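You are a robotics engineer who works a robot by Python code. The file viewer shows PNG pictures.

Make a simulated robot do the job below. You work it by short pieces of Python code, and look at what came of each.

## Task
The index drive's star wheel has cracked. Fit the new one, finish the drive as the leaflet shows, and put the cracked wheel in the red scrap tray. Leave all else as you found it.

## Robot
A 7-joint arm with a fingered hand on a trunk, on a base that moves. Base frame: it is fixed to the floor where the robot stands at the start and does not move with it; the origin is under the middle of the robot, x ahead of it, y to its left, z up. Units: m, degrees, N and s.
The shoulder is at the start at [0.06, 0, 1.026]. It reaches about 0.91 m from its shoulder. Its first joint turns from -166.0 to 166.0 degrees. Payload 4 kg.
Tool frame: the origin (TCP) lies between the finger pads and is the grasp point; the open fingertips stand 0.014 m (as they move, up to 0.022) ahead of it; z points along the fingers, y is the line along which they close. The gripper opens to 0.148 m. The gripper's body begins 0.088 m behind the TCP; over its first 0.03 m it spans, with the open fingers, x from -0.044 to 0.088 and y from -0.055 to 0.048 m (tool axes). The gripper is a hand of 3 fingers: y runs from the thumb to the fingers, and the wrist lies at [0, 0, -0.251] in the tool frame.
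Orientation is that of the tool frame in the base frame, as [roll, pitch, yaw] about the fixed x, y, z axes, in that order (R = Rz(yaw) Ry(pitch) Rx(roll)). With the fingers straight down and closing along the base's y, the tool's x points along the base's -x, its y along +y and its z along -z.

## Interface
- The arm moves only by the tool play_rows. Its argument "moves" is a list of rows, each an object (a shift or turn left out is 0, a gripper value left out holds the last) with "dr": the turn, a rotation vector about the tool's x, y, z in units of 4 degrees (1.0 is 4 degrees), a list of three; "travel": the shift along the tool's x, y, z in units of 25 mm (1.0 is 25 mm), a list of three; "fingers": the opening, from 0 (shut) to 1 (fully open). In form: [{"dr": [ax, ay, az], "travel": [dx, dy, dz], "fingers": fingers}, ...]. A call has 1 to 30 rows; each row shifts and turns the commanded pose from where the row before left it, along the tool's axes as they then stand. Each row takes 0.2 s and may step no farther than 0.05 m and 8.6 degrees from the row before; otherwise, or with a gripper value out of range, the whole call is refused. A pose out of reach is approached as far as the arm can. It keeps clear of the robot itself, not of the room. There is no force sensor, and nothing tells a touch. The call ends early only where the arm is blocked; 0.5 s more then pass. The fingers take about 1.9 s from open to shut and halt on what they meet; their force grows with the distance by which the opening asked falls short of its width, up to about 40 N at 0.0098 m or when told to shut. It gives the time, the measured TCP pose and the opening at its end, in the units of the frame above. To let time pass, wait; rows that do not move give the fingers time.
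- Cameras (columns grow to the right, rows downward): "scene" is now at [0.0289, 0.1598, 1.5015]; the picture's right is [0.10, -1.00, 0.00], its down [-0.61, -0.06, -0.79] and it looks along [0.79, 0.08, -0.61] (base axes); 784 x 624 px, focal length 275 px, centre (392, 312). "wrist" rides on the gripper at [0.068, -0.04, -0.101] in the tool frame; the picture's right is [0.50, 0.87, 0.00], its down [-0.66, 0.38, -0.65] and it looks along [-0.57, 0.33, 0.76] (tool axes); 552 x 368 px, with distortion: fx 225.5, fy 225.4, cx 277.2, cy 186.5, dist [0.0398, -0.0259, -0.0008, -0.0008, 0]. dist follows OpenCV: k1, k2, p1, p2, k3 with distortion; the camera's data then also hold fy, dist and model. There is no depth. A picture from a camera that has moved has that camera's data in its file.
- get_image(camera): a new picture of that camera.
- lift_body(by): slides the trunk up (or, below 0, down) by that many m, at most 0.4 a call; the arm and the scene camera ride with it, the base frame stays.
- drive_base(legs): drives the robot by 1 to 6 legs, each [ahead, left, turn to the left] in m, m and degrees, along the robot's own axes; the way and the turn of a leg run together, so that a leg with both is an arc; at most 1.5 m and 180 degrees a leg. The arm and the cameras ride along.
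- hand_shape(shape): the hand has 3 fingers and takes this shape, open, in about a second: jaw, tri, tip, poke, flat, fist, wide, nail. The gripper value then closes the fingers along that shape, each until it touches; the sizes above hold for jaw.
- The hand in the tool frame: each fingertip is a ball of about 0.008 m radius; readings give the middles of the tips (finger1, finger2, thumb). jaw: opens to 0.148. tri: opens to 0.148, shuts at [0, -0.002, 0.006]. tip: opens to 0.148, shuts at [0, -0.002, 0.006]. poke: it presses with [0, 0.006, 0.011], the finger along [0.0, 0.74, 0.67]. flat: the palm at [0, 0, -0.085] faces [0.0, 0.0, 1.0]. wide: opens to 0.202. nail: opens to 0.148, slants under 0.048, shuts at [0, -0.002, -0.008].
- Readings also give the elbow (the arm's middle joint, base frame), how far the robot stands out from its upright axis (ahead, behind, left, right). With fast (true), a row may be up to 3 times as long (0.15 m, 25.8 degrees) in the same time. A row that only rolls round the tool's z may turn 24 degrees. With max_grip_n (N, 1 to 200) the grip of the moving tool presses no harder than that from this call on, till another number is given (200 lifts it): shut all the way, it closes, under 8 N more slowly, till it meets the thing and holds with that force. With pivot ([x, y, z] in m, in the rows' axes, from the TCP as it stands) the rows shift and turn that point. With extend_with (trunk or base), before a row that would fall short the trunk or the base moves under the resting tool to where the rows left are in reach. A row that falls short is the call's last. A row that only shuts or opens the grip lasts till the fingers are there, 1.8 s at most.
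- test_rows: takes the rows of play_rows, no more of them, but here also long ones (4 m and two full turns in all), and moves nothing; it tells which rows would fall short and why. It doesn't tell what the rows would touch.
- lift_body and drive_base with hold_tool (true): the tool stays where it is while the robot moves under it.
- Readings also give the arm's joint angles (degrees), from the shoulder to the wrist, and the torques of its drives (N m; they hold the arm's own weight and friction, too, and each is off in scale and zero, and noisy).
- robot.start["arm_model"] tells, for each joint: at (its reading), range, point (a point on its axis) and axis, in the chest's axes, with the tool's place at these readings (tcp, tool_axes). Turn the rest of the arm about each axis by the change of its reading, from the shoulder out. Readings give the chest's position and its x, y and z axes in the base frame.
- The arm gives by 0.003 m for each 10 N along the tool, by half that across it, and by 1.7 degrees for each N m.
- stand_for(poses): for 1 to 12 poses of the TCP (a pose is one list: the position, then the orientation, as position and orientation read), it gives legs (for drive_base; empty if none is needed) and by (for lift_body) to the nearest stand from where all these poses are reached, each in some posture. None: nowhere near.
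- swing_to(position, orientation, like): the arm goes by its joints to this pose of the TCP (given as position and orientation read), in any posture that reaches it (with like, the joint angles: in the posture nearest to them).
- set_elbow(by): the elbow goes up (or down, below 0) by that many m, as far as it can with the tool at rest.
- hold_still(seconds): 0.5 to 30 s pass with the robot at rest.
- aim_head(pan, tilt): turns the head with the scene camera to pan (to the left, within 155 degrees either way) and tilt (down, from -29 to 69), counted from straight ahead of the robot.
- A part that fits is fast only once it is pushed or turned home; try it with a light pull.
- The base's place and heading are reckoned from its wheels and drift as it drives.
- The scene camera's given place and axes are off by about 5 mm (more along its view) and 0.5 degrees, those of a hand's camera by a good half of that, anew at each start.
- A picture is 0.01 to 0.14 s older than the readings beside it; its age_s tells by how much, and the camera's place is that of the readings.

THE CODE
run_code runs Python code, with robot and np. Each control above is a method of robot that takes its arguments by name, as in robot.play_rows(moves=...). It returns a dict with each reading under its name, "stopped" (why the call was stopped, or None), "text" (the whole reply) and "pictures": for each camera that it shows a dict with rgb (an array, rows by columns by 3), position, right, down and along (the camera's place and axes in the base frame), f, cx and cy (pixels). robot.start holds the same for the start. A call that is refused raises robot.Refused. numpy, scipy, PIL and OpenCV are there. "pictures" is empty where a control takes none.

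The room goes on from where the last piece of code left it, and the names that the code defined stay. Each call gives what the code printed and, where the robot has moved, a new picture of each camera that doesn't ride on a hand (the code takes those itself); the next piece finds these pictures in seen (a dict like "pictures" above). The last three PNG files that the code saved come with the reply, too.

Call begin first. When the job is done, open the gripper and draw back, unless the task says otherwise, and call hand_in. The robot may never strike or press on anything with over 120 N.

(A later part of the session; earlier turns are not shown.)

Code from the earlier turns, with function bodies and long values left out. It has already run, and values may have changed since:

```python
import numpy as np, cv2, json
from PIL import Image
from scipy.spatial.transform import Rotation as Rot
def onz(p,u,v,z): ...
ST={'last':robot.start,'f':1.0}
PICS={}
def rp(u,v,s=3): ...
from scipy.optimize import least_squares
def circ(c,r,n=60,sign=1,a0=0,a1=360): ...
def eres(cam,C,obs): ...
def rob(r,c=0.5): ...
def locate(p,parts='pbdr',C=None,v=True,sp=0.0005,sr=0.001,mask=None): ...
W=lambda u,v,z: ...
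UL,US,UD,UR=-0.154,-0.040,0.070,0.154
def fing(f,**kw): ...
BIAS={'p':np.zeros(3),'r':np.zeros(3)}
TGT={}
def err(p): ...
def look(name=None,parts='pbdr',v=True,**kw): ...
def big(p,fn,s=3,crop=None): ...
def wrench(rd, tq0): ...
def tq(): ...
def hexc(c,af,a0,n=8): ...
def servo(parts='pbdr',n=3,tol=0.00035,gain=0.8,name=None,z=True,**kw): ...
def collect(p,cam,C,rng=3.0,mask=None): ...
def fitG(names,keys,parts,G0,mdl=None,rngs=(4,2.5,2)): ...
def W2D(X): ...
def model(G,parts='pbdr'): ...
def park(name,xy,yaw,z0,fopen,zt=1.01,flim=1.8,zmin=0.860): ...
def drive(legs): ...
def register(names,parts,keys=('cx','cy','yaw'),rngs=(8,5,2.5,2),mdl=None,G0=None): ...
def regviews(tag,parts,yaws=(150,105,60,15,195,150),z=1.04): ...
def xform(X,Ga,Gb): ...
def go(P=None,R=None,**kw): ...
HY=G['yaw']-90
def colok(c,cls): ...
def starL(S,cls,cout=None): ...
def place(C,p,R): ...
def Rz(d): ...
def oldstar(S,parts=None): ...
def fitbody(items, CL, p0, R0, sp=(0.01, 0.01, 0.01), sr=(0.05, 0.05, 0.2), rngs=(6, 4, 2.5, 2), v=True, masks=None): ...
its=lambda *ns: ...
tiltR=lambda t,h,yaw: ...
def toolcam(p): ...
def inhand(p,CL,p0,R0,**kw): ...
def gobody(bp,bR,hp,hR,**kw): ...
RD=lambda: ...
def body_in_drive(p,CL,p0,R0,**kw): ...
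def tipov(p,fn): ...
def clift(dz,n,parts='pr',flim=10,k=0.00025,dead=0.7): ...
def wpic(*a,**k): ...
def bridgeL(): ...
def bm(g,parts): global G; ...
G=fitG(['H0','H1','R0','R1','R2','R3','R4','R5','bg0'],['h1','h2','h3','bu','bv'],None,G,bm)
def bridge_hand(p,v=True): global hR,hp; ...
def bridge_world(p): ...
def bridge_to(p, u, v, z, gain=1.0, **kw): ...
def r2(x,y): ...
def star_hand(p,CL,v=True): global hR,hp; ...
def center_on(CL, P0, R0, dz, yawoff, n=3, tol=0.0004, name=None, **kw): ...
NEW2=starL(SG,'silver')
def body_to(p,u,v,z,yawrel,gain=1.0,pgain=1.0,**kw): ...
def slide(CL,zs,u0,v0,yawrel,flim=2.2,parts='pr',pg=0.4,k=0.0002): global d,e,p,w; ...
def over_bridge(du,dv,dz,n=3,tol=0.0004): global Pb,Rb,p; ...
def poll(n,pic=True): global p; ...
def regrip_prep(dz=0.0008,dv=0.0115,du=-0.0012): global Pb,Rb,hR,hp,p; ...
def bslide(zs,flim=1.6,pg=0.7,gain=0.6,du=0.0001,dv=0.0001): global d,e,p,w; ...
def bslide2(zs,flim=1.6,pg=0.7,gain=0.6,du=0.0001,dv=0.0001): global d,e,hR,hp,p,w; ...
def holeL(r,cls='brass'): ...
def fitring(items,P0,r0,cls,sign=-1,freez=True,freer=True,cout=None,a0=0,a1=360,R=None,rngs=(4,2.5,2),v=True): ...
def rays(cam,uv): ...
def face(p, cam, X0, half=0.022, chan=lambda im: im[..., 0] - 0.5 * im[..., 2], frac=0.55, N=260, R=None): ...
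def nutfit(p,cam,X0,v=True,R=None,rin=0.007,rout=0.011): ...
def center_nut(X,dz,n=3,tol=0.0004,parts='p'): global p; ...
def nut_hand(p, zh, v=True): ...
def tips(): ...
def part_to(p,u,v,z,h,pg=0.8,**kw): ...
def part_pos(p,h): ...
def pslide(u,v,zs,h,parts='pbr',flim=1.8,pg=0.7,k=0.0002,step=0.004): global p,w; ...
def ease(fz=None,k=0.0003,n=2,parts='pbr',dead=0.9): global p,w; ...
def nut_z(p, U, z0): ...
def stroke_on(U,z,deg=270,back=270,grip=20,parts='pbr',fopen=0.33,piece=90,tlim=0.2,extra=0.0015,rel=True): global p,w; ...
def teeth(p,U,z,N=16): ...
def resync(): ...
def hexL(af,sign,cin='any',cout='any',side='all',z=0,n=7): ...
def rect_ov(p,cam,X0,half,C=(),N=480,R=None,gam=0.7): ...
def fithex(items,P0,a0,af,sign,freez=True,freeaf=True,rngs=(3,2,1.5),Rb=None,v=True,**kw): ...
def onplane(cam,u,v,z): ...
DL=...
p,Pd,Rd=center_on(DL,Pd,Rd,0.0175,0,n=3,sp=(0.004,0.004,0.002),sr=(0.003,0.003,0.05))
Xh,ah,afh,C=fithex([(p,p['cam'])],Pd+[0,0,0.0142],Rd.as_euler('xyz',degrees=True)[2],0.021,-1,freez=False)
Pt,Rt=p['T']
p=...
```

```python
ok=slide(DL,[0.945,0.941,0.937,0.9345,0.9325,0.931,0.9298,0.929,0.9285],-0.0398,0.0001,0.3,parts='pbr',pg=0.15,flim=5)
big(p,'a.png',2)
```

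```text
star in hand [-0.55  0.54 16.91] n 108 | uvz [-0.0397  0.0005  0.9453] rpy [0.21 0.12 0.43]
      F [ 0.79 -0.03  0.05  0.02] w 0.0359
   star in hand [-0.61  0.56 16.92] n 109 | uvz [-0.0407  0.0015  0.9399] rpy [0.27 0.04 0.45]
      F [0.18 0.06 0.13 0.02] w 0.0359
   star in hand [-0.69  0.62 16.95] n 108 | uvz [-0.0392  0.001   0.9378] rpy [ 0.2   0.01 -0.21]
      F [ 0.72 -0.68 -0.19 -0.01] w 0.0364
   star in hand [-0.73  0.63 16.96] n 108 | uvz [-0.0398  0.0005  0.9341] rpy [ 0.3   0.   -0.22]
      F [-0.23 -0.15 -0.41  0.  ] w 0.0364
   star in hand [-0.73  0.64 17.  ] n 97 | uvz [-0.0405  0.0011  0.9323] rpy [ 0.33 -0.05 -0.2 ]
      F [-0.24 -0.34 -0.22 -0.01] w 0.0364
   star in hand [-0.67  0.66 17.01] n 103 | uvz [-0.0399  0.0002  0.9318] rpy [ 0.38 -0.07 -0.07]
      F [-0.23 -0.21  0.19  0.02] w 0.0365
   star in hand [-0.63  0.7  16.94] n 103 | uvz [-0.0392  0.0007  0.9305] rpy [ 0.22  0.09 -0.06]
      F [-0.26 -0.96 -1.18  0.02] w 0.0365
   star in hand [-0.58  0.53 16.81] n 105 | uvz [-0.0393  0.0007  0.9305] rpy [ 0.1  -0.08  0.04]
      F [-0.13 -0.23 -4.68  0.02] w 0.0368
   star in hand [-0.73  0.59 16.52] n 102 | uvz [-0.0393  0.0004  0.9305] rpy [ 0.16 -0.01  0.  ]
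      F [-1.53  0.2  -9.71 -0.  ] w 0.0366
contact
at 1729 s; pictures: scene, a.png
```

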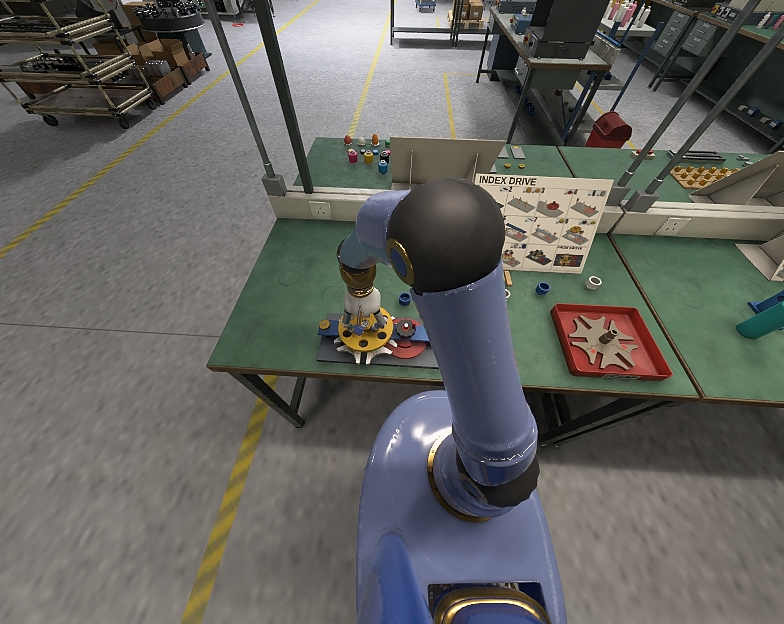

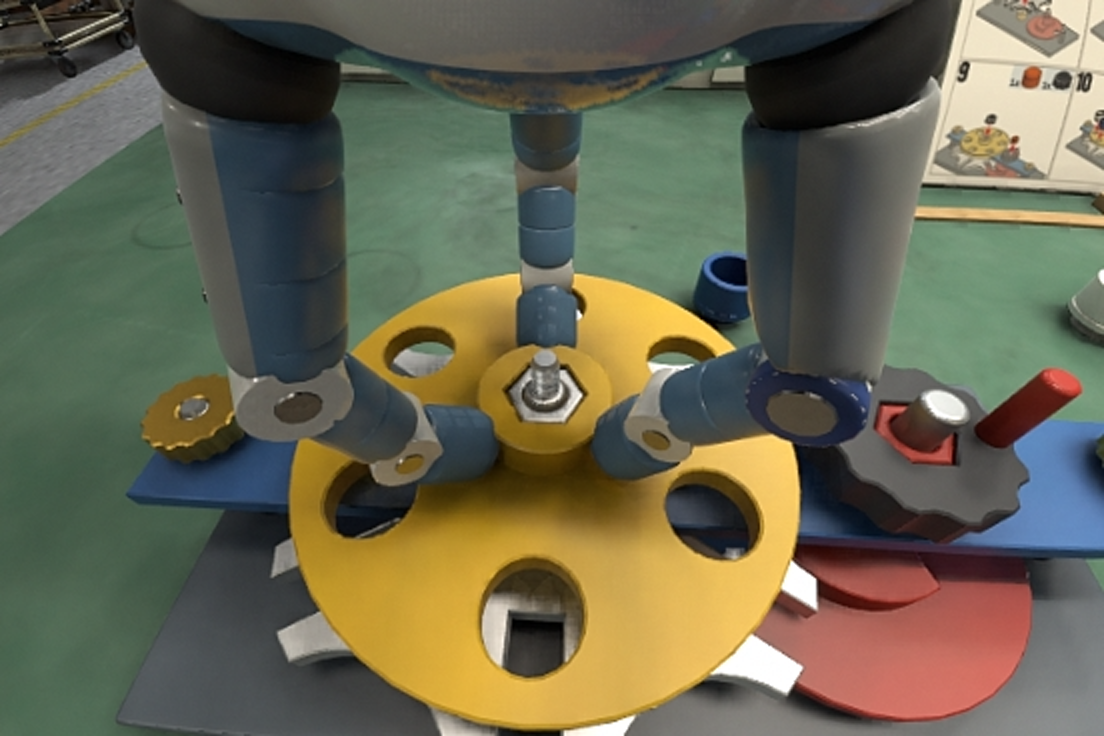

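```python
go(TGT['p']+[0,0,0.0028],step=0.003)
fing(0.42,max_grip_n=20);p=look('d_rel','pbdr')
go(TGT['p']+[0,0,0.055],step=0.012);p=look('d_rel2','pbdr');e,er=err(p);BIAS['p']+=e;BIAS['r']+=er*0.5;resync()
fing(0.3)
go([0.5232,0.1268,1.0],HY+210,step=0.04);go([0.5232,0.1268,0.91],step=0.025);p=look('oc1','p');pa=p;big(p,'a.png',3)
```

```text
look n 135 err mm [-1.93  1.3   1.65] deg [ 0.2  -0.05 -0.27] w 0.0589 tq [0.66, -12.4, -0.81, -4.43, -0.21, 0.17, -0.04]
look n 160 err mm [-1.43  0.21  1.56] deg [ 0.19 -0.1  -0.17] w 0.0611 tq [-0.2, -12.15, -0.25, -5.73, -0.03, 0.0, -0.01]
look n 3 err mm [ 1.49 -0.58 -0.23] deg [-0.03 -0.08  0.1 ] w 0.0459 tq [-0.13, -10.35, -0.96, -3.86, -0.06, 0.01, 0.01]
at 1740 s; pictures: scene, a.png
```

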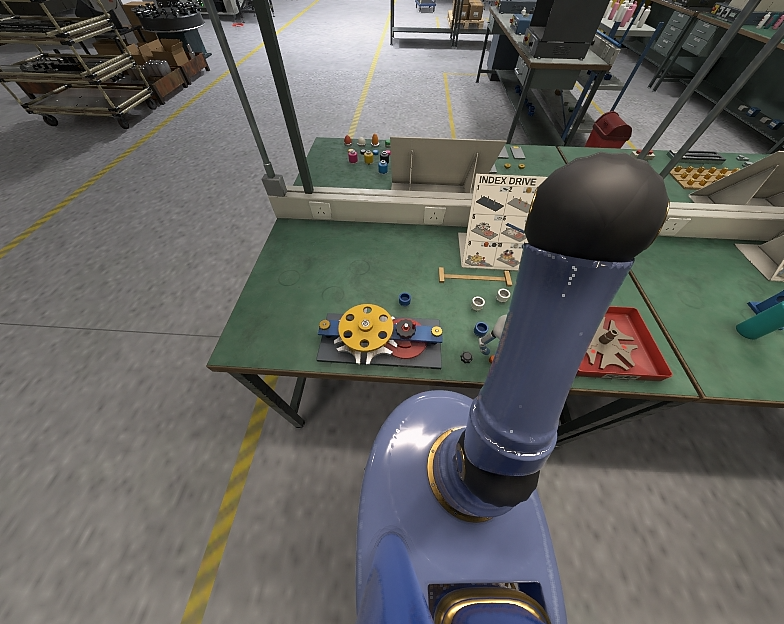

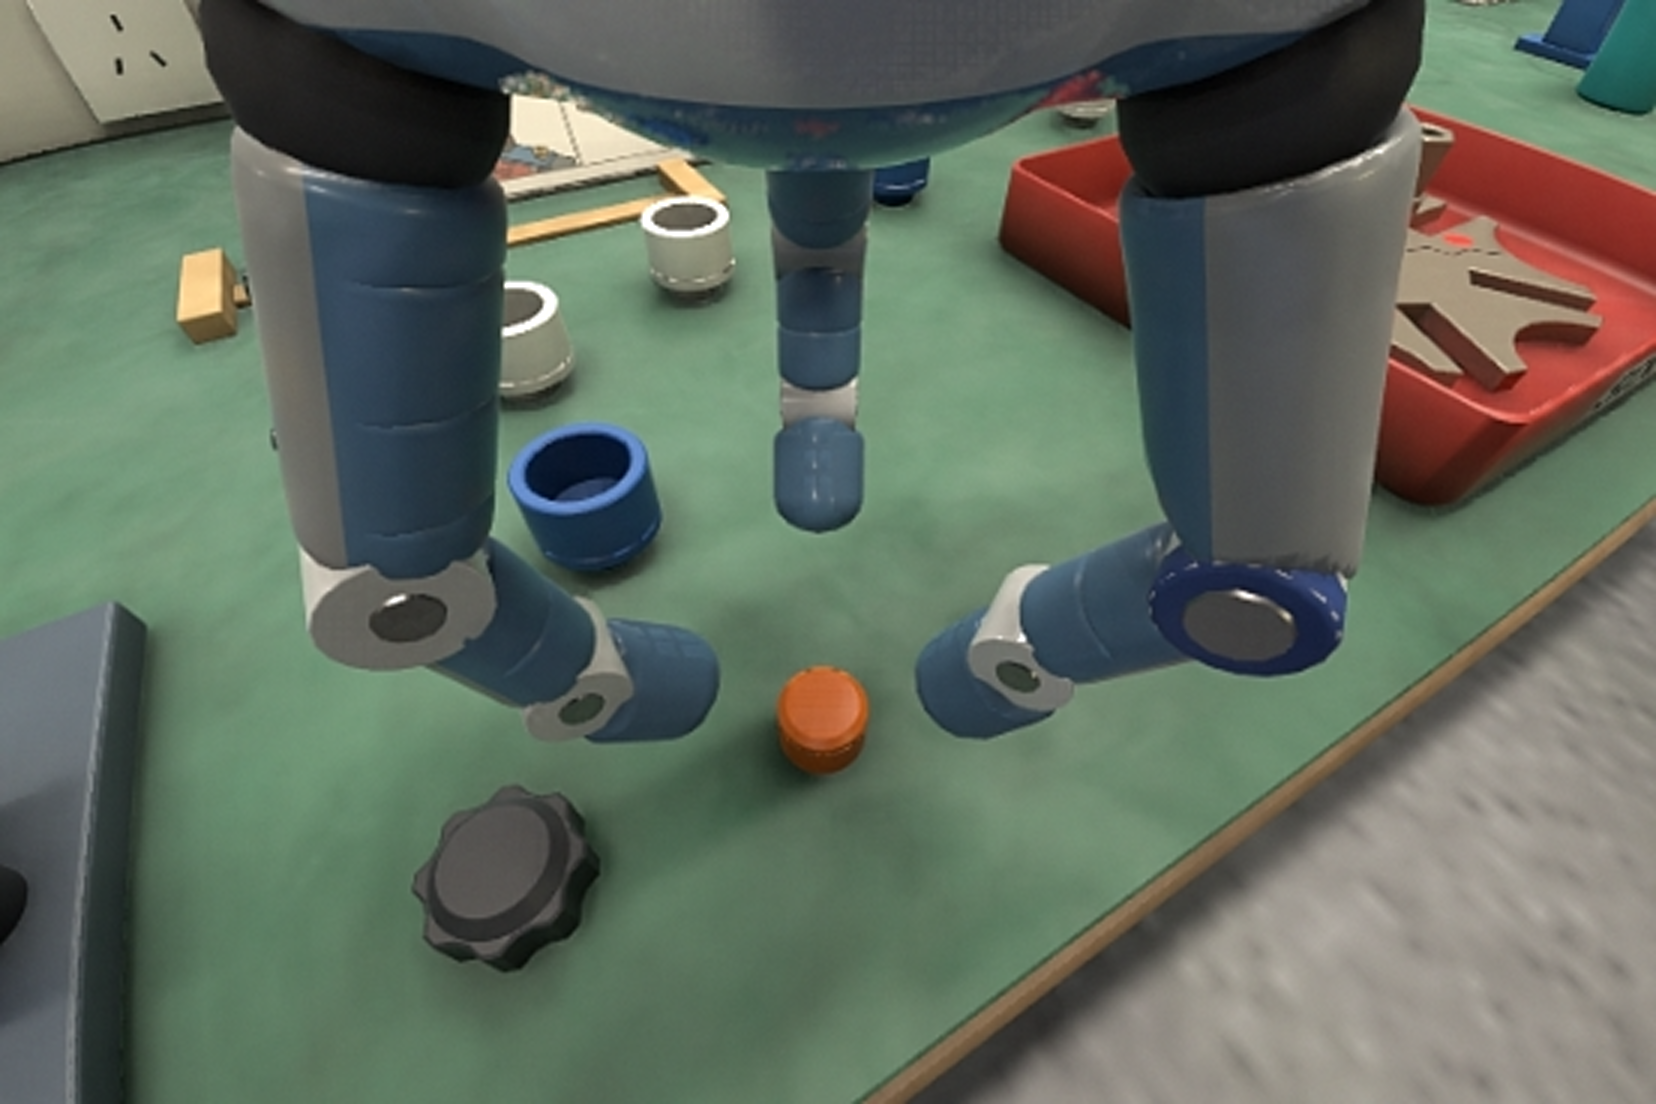

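```python
def cylL(r,h,cls,cout=None,ch=0.001):
    return [(*circ([0,0,-ch],r,48,1),cls,cout,'far'),(*circ([0,0,-h],r,48,1),cls,cout,'near')]
def fitcyl(items,P0,r,h,cls,sp=(4,4,2,1,2),Rb=None,rngs=(4,2.5,2),v=True,cout=None,L=None):
    x=np.r_[np.array(P0),r,h]*1e3;x0=x.copy();Rb=Rot.identity() if Rb is None else Rb;L=L or cylL
    mkC=lambda x:place(L(x[3]*1e-3,x[4]*1e-3,cls,cout),x[:3]*1e-3,Rb)
    for rng in rngs:
        obs=[collect(p,c,mkC(x),rng) for p,c in items]
        s=least_squares(lambda x:np.concatenate([(x-x0)/np.array(sp)]+[rob(eres(c,mkC(x),o))/0.4 for (p,c),o in zip(items,obs)]),x,max_nfev=12);x=s.x
    if v: print('   cyl',x.round(2),'n',len(s.fun)-5,'med',np.round(np.median(np.abs(s.fun[5:]))*0.4,2) if len(s.fun)>5 else None)
    return x[:3]*1e-3,x[3]*1e-3,x[4]*1e-3,mkC(x)
Xo=onz(pa['cam'],*rp(822,708),0.8655);print(Xo)
Xo,ro_,ho_,C=fitcyl([(pa,pa['cam'])],Xo,0.011,0.016,'orange',sp=(4,4,0.3,1,2))
go(TGT['p']+np.r_[(Xo-p['T'][0])[:2],-0.033],step=0.012);p=look('oc2','p');pb=p;ST['t0']=tq()
Xo,ro_,ho_,C=fitcyl([(pb,pb['cam'])],Xo,ro_,ho_,'orange',sp=(4,4,0.3,1,2))
go(TGT['p']+np.r_[(Xo-p['T'][0])[:2],0.8662-p['T'][0][2]],step=0.004);p=look('oc3','p',v=False);print(p['T'][0],wrench(ST['last'],ST['t0']).round(2))
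Xo,ro_,ho_,C=fitcyl([(p,p['cam'])],Xo,ro_,ho_,'orange',sp=(4,4,0.3,0.3,0.5))
Image.fromarray(np.concatenate([rect_ov(q,q['cam'],Xo,0.025,[(onzs,) for onzs in []]) for q in (pa,pb,p)],1)).save('a.png')
```

```text
[0.5221 0.127  0.8655]
   cyl [522.75 126.3  865.5   10.68  14.95] n 46 med 0.05
look n 0 err mm [ 1.65 -0.04 -0.96] deg [ 0.03 -0.1   0.15] w 0.0459 tq [-0.17, -11.3, -0.75, -2.95, -0.03, 0.03, 0.01]
   cyl [521.84 127.33 865.49  10.65  13.98] n 46 med 0.06
[0.5218 0.1269 0.8667] [-0.21 -0.21  0.35 -0.  ]
   cyl [522.23 126.02 865.51  10.71  14.09] n 46 med 0.06
at 1743 s; pictures: scene, a.png
```

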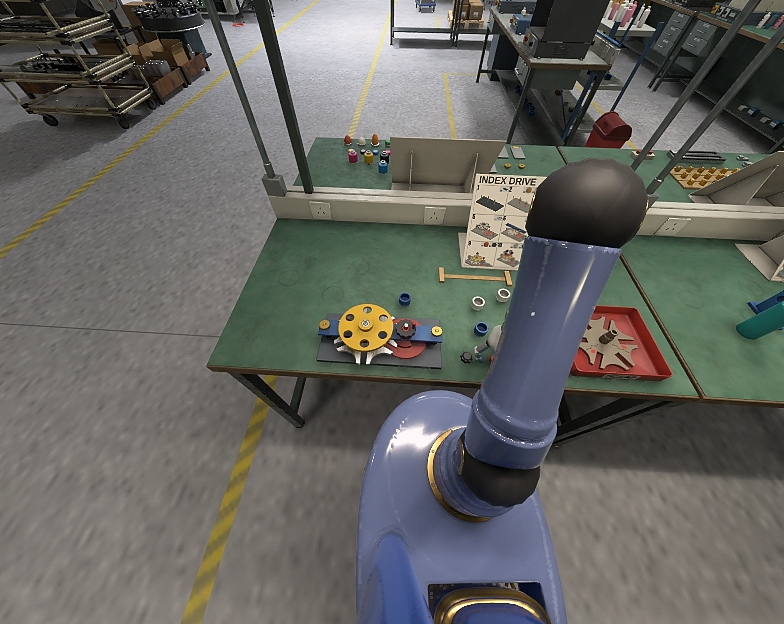

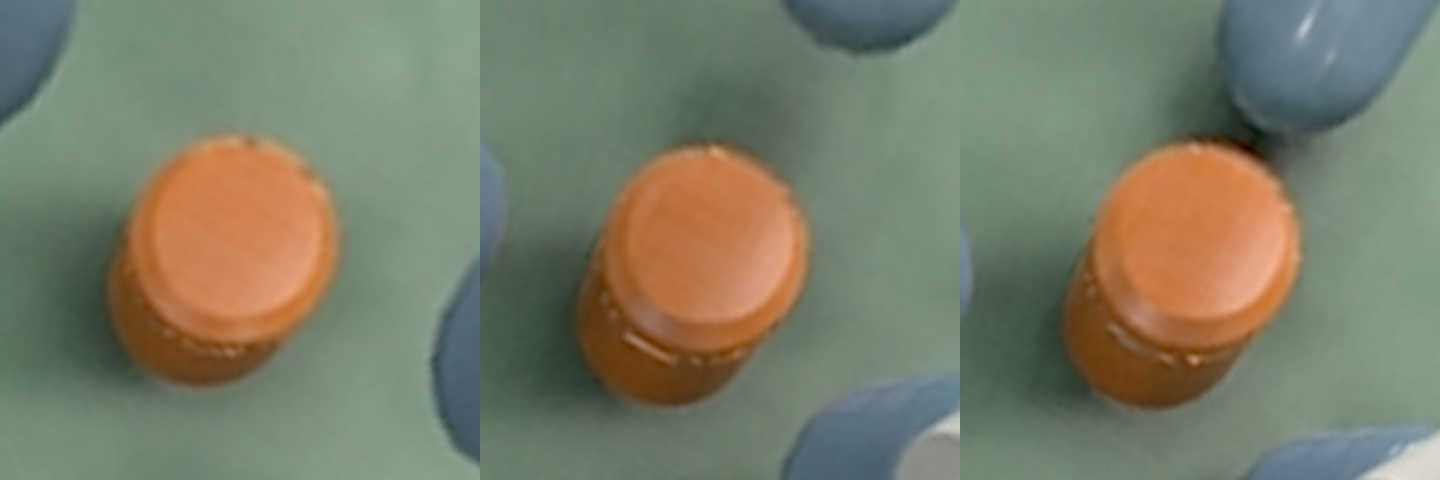

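```python
go(TGT['p']+np.r_[(Xo-p['T'][0])[:2]*0.7,0],step=0.004)
fing(0,max_grip_n=25);p=look('oc4','p',v=False);print(p['T'][0],wrench(ST['last'],ST['t0']).round(2),tips())
RF=Rot.from_euler('x',180,degrees=True)
HO=np.array([0,0,p['T'][0][2]-0.8650])
def tipc():
    tp=np.array(ST['last']['fingertips']);A=2*(tp[1:,:2]-tp[0,:2]);return (np.linalg.solve(A,(tp[1:,:2]**2).sum(1)-(tp[0,:2]**2).sum())*1e3).round(2)
HO,_,_,C=fitcyl([(p,toolcam(p))],HO,ro_,ho_,'orange',sp=(3,3,0.5,0.05,0.2),Rb=RF);print(tipc())
go(TGT['p']+[0,0,0.015],step=0.005);p=look('oc5','p',v=False)
HO,_,_,C=fitcyl([(p,toolcam(p))],HO,ro_,ho_,'orange',sp=(3,3,0.5,0.05,0.2),Rb=RF);print(tipc())
i1=rect_ov(p,toolcam(p),HO,0.025,R=RF)
go([*TGT['p'][:2],1.0],step=0.025)
go(W(UD,0,1.0),step=0.03);go(W(UD,0,0.975),step=0.01);p=servo('pbdr',n=3);ST['t0']=tq()
HO2,_,_,C=fitcyl([(p,toolcam(p))],HO,ro_,ho_,'orange',sp=(3,3,0.5,0.05,0.2),Rb=RF);print(tipc())
Image.fromarray(np.concatenate([i1,rect_ov(p,toolcam(p),HO,0.025,R=RF)],1)).save('a.png')
big(p,'b.png',3)
```

```text
[0.5227 0.1263 0.8672] [-0.2  -0.04  0.24  0.02] [[14.2, 9.4, 4.9], [-13.1, 7.9, 4.3], [0.7, -15.4, 5.4]]
   cyl [ 0.99  0.59  1.53 10.77 14.3 ] n 32 med 0.17
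[1.   0.51]
   cyl [ 1.23  0.25  1.04 10.75 14.21] n 36 med 0.15
[0.3 0.1]
look n 101 err mm [ 0.4  -0.09 -0.48] deg [-0.08 -0.18  0.1 ] w 0.0199 tq [-0.15, -10.6, -0.38, -4.96, -0.05, 0.03, 0.0]
look n 98 err mm [-0.45  0.06  0.27] deg [-0.08 -0.16  0.11] w 0.0199 tq [-0.09, -10.35, -0.29, -4.98, -0.02, 0.04, 0.0]
look n 100 err mm [0.55 0.08 0.08] deg [-0.07 -0.16  0.12] w 0.0199 tq [-0.33, -10.38, -0.29, -4.96, -0.02, 0.0, -0.02]
   cyl [ 1.33  0.3   0.99 10.72 14.08] n 35 med 0.18
[ 0.8  -0.04]
at 1754 s; pictures: scene, a.png, b.png
```

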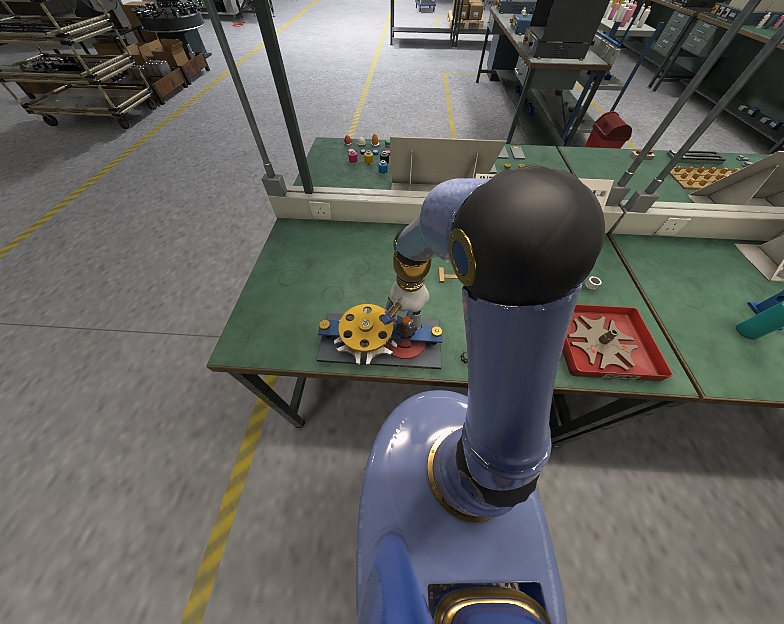

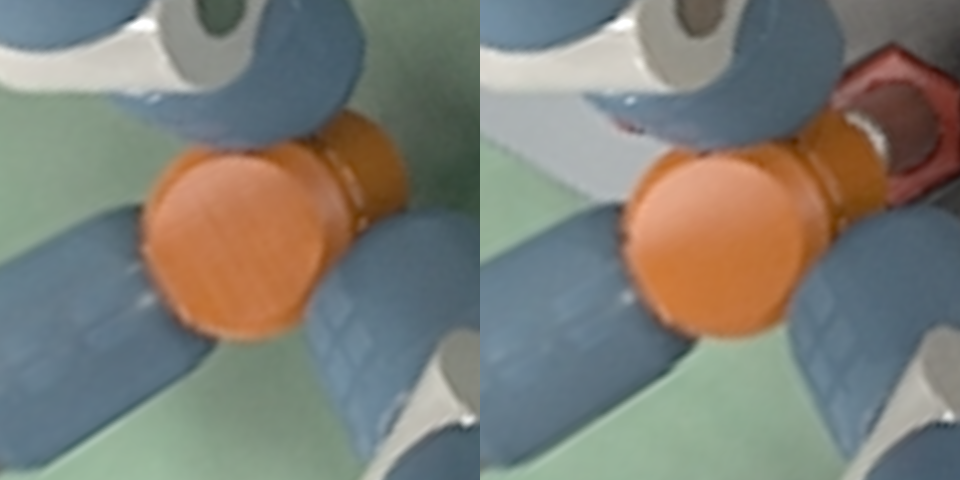

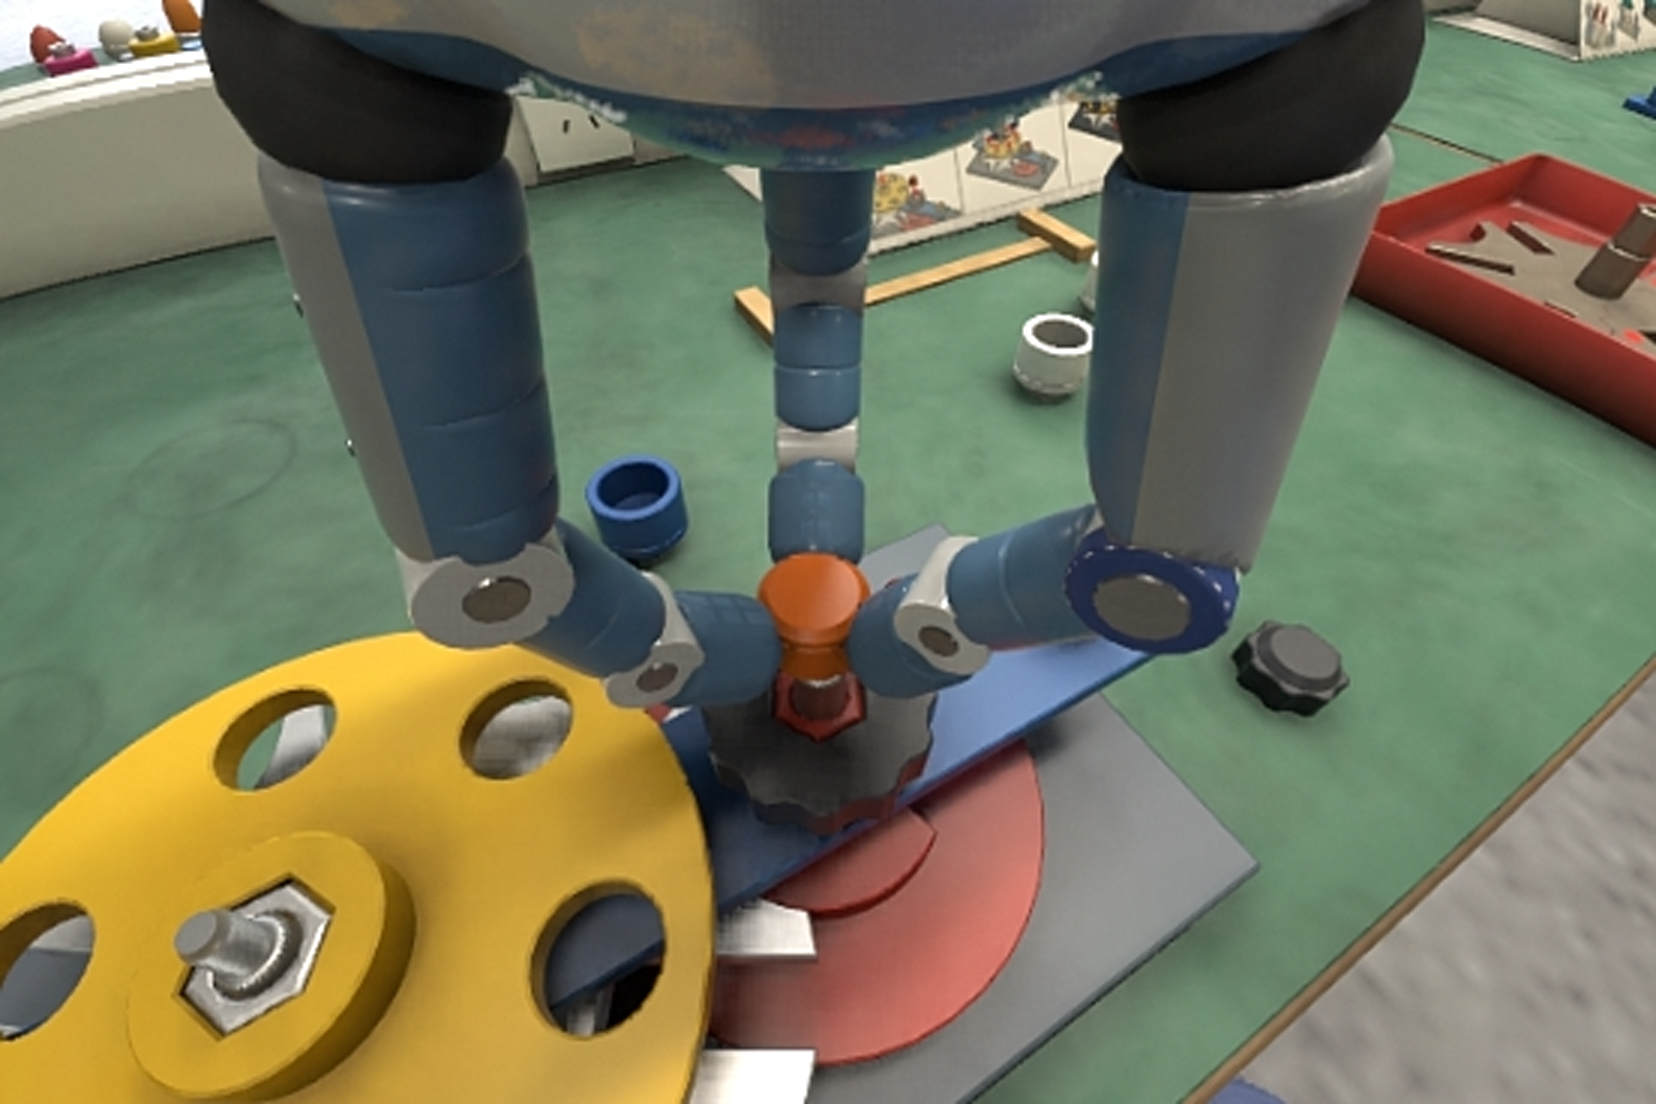

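```python
HO=np.array([0.0008,0.0004,0.0016])
ok=pslide(UD,0.0001,[0.968,0.9645,0.963,0.9615,0.960],HO,parts='pbdr',pg=0.7)
for z in [0.958,0.956,0.954,0.9525,0.9515,0.9505]:
    if not ok: break
    ok=pslide(UD,0,[z],HO,parts='pbdr',pg=0.0,flim=3);ease(None,n=1,parts='pbdr')
big(p,'b.png',3)
```

```text
part uvz [ 0.0697 -0.0003  0.9677] F [ 0.03 -0.27  0.49 -0.03] w 0.02 nobs 103
  part uvz [ 0.0697 -0.0002  0.9649] F [-0.17 -0.27  0.56 -0.04] w 0.02 nobs 112
  part uvz [0.07   0.0005 0.9628] F [-0.1  -0.21  0.88 -0.04] w 0.02 nobs 113
  part uvz [0.0701 0.0004 0.9616] F [-0.27 -0.18  0.86 -0.03] w 0.0201 nobs 114
  part uvz [0.0697 0.0001 0.9602] F [-0.53 -0.15 -0.13 -0.02] w 0.0208 nobs 108
  part uvz [0.0698 0.0003 0.9578] F [-0.5  -0.31  0.62 -0.04] w 0.0206 nobs 106
  part uvz [0.0696 0.0002 0.9561] F [-0.94 -0.38  0.27 -0.04] w 0.0206 nobs 101
   ease F [-0.81 -0.36  0.42 -0.02]
  part uvz [0.0699 0.0003 0.954 ] F [-0.52 -0.63  0.59 -0.03] w 0.0206 nobs 100
  part uvz [0.0699 0.0002 0.9529] F [-0.19 -0.31  0.75 -0.04] w 0.0206 nobs 94
  part uvz [0.0698 0.0005 0.9516] F [-0.15 -0.5   0.55 -0.04] w 0.0206 nobs 102
  part uvz [0.0697 0.0004 0.9507] F [-0.26 -0.51 -0.41 -0.03] w 0.0206 nobs 100
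at 1768 s; pictures: scene, b.png
```

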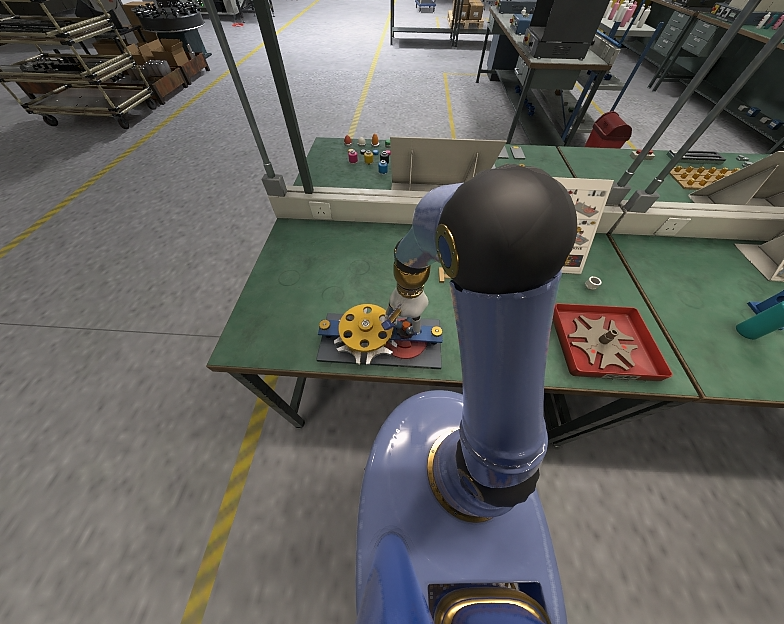

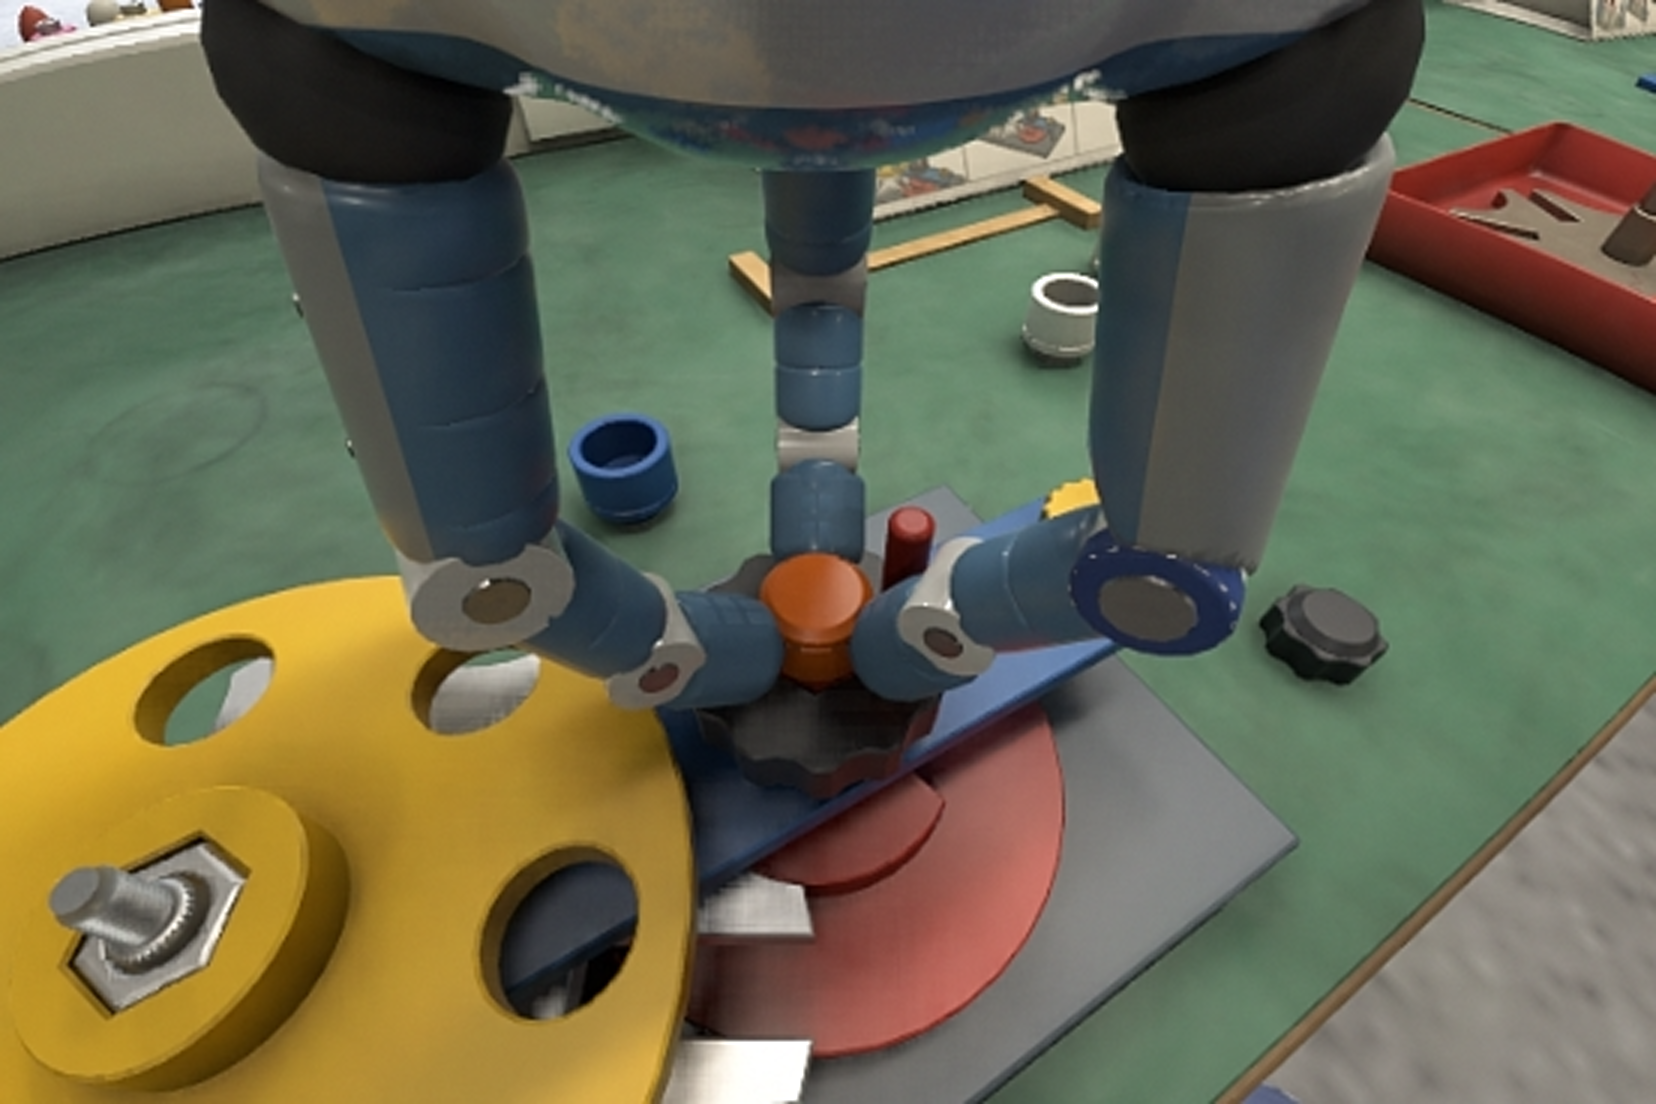

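```python
P0=TGT['p'].copy()
for i in range(12):
    go(TGT['p']-[0,0,0.0007],step=0.002);p=look('oc6','pbdr',v=False);w=wrench(ST['last'],ST['t0'])
    h,_,_,C=fitcyl([(p,p['cam'])],W(UD,0,0.951),ro_,ho_,'orange',sp=(0.05,0.05,3,0.05,0.2),v=False)
    print(round((TGT['p'][2]-P0[2])*1e3,1),'TCP',W2D(p['T'][0]).round(4),'F',w.round(1),'cap top',round(h[2],4),tips()[0])
    if w[2]<-15: break
big(p,'b.png',2)
```

```text
-0.7 TCP [0.0707 0.0004 0.9518] F [-0.1 -0.2 -1.8 -0. ] cap top 0.9509 [14.4, 7.8, 4.0]
-1.4 TCP [0.0706 0.0004 0.9517] F [-0.1 -0.2 -3.  -0.1] cap top 0.951 [14.4, 7.8, 4.0]
-2.1 TCP [0.0707 0.0004 0.9515] F [-0.1 -0.3 -5.4 -0. ] cap top 0.951 [14.4, 7.8, 4.0]
-2.8 TCP [0.0707 0.0006 0.9515] F [-0.2  0.  -5.4 -0. ] cap top 0.9511 [14.4, 7.8, 4.0]
-3.5 TCP [0.0708 0.0006 0.951 ] F [ 0.1 -0.1 -8.2 -0. ] cap top 0.9509 [14.4, 7.8, 4.0]
-4.2 TCP [0.0709 0.0009 0.9506] F [  0.3  -1.9 -10.8  -0. ] cap top 0.9512 [14.4, 7.8, 4.0]
-4.9 TCP [0.0708 0.0006 0.9507] F [  0.2  -0.2 -11.5  -0. ] cap top 0.9511 [14.4, 7.8, 4.0]
-5.6 TCP [0.0706 0.0005 0.9506] F [  0.3   0.  -14.4  -0. ] cap top 0.951 [14.4, 7.8, 4.0]
-6.3 TCP [0.0707 0.0005 0.9506] F [  0.4  -0.1 -13.9  -0. ] cap top 0.951 [14.4, 7.8, 4.0]
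-7.0 TCP [0.0707 0.0004 0.9504] F [  0.6   0.1 -17.   -0. ] cap top 0.9509 [14.4, 7.8, 4.0]
at 1780 s; pictures: scene, b.png
```

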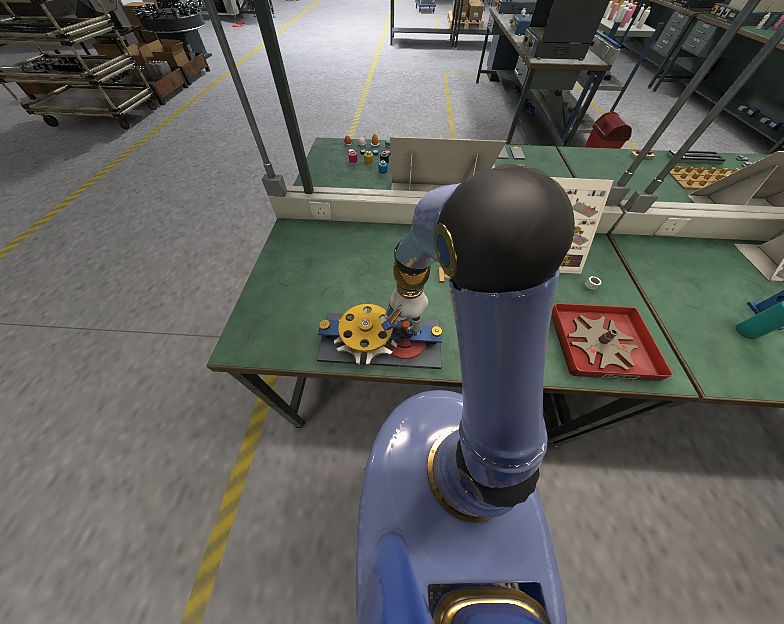

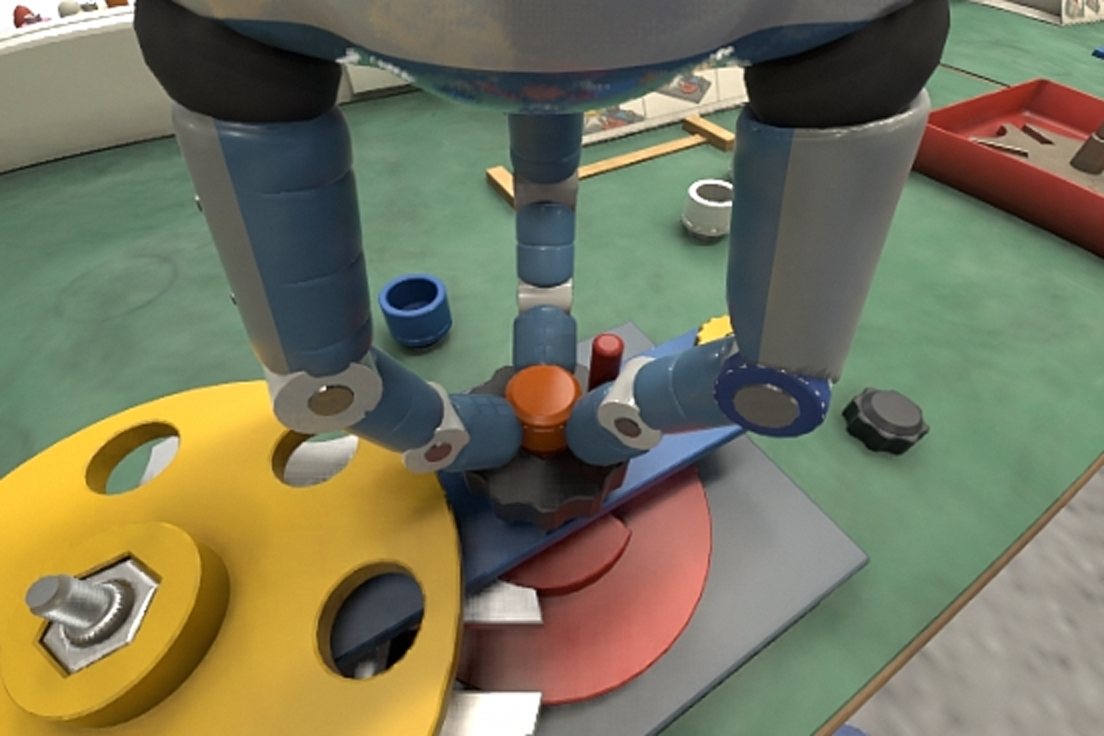

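```python
go([*TGT['p'][:2],P0[2]-0.002],step=0.002)
for i in range(9):
    p=look('oc7','pbdr',v=False);w=wrench(ST['last'],ST['t0'])
    h,_,_,C=fitcyl([(p,p['cam'])],W(UD,0,0.951),ro_,ho_,'orange',sp=(0.05,0.05,3,0.05,0.2),v=False)
    print(round((TGT['p'][2]-P0[2])*1e3,1),'TCP',W2D(p['T'][0]).round(4),'F',w.round(1),'cap top',round(h[2],4))
    if w[2]>3.6 or h[2]>0.9525: break
    go(TGT['p']+[0,0,0.0006],step=0.002)
```

```text
-2.0 TCP [0.0707 0.0005 0.9516] F [-0.4 -0.2 -4.8 -0. ] cap top 0.9512
-1.4 TCP [0.0707 0.0005 0.9515] F [-0.4 -0.2 -4.2 -0. ] cap top 0.9512
-0.8 TCP [0.0708 0.0005 0.9519] F [-0.   0.  -3.6 -0. ] cap top 0.9515
-0.2 TCP [0.0705 0.0006 0.9524] F [-0.5 -0.7 -2.1 -0. ] cap top 0.9516
0.4 TCP [0.0705 0.0005 0.9522] F [-0.4 -0.7 -2.  -0. ] cap top 0.9516
1.0 TCP [0.0709 0.0004 0.9522] F [-0.2 -2.6  0.8 -0. ] cap top 0.9515
1.6 TCP [0.0705 0.0006 0.9527] F [-0.7 -1.3  2.2 -0. ] cap top 0.9514
2.2 TCP [0.0705 0.0005 0.9527] F [ 0.4 -0.2  3.2 -0. ] cap top 0.9515
2.8 TCP [0.0705 0.0005 0.9529] F [ 0.5  0.2  5.9 -0.1] cap top 0.9514
at 1791 s; pictures: scene
```

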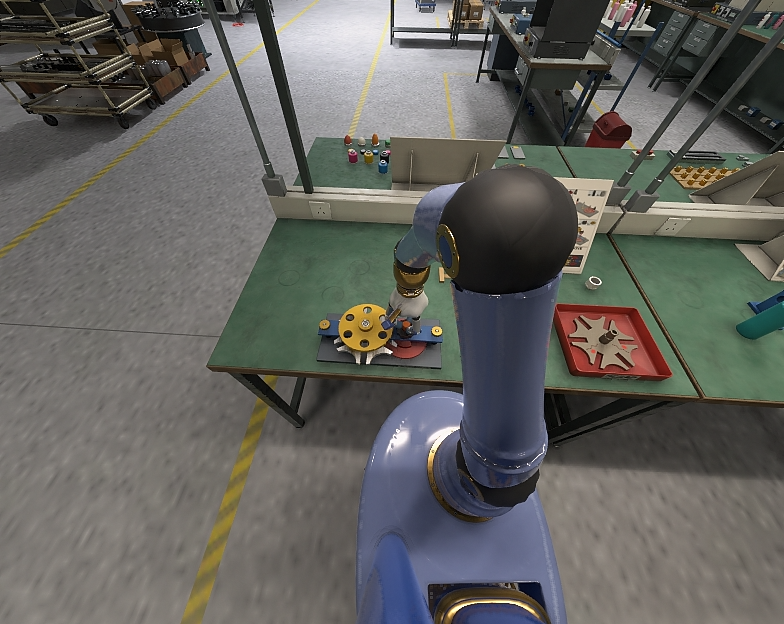

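```python
go([*TGT['p'][:2],P0[2]-0.005],step=0.002);p=look('oc8','pbdr',v=False);print(wrench(ST['last'],ST['t0']).round(1))
go([*TGT['p'][:2],P0[2]+0.0008],step=0.002);p=look('oc8','pbdr',v=False);print(wrench(ST['last'],ST['t0']).round(1))
fing(0.25,max_grip_n=20);p=look('oc9','pbdr');print(wrench(ST['last'],ST['t0']).round(1))
go(TGT['p']+[0,0,0.05],step=0.012);p=look('oc10','pbdr');e,er=err(p);BIAS['p']+=e;BIAS['r']+=er*0.5;resync()
fitcyl([(p,p['cam'])],W(UD,0,0.951),ro_,ho_,'orange',sp=(0.05,0.05,3,0.05,0.2))
big(p,'a.png',2)
fing(0.38)
go([0.5307,0.1993,1.0],150,step=0.04);go([0.5307,0.1993,0.91],step=0.025);p=look('bn1','p');pa=p;big(p,'b.png',3)
```

```text
[  1.5   0.6 -10.1  -0. ]
[ 0.  -0.2  0.8 -0. ]
look n 88 err mm [0.85 0.27 0.11] deg [-0.1  -0.07  0.05] w 0.0379 tq [-0.06, -10.84, -0.48, -4.81, -0.02, 0.02, 0.0]
[-0.2 -0.4  0.8 -0. ]
look n 154 err mm [-0.12  0.17  0.7 ] deg [-0.02 -0.15  0.13] w 0.0378 tq [-0.23, -9.61, -0.18, -5.35, -0.01, 0.01, 0.01]
   cyl [583.71 375.1  951.75  10.76  14.19] n 39 med 0.17
look n 4 err mm [-1.18 -1.33 -0.56] deg [ 0.07  0.03 -0.05] w 0.0578 tq [-0.24, -9.71, -0.42, -3.75, -0.1, 0.04, 0.03]
at 1803 s; pictures: scene, a.png, b.png
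```

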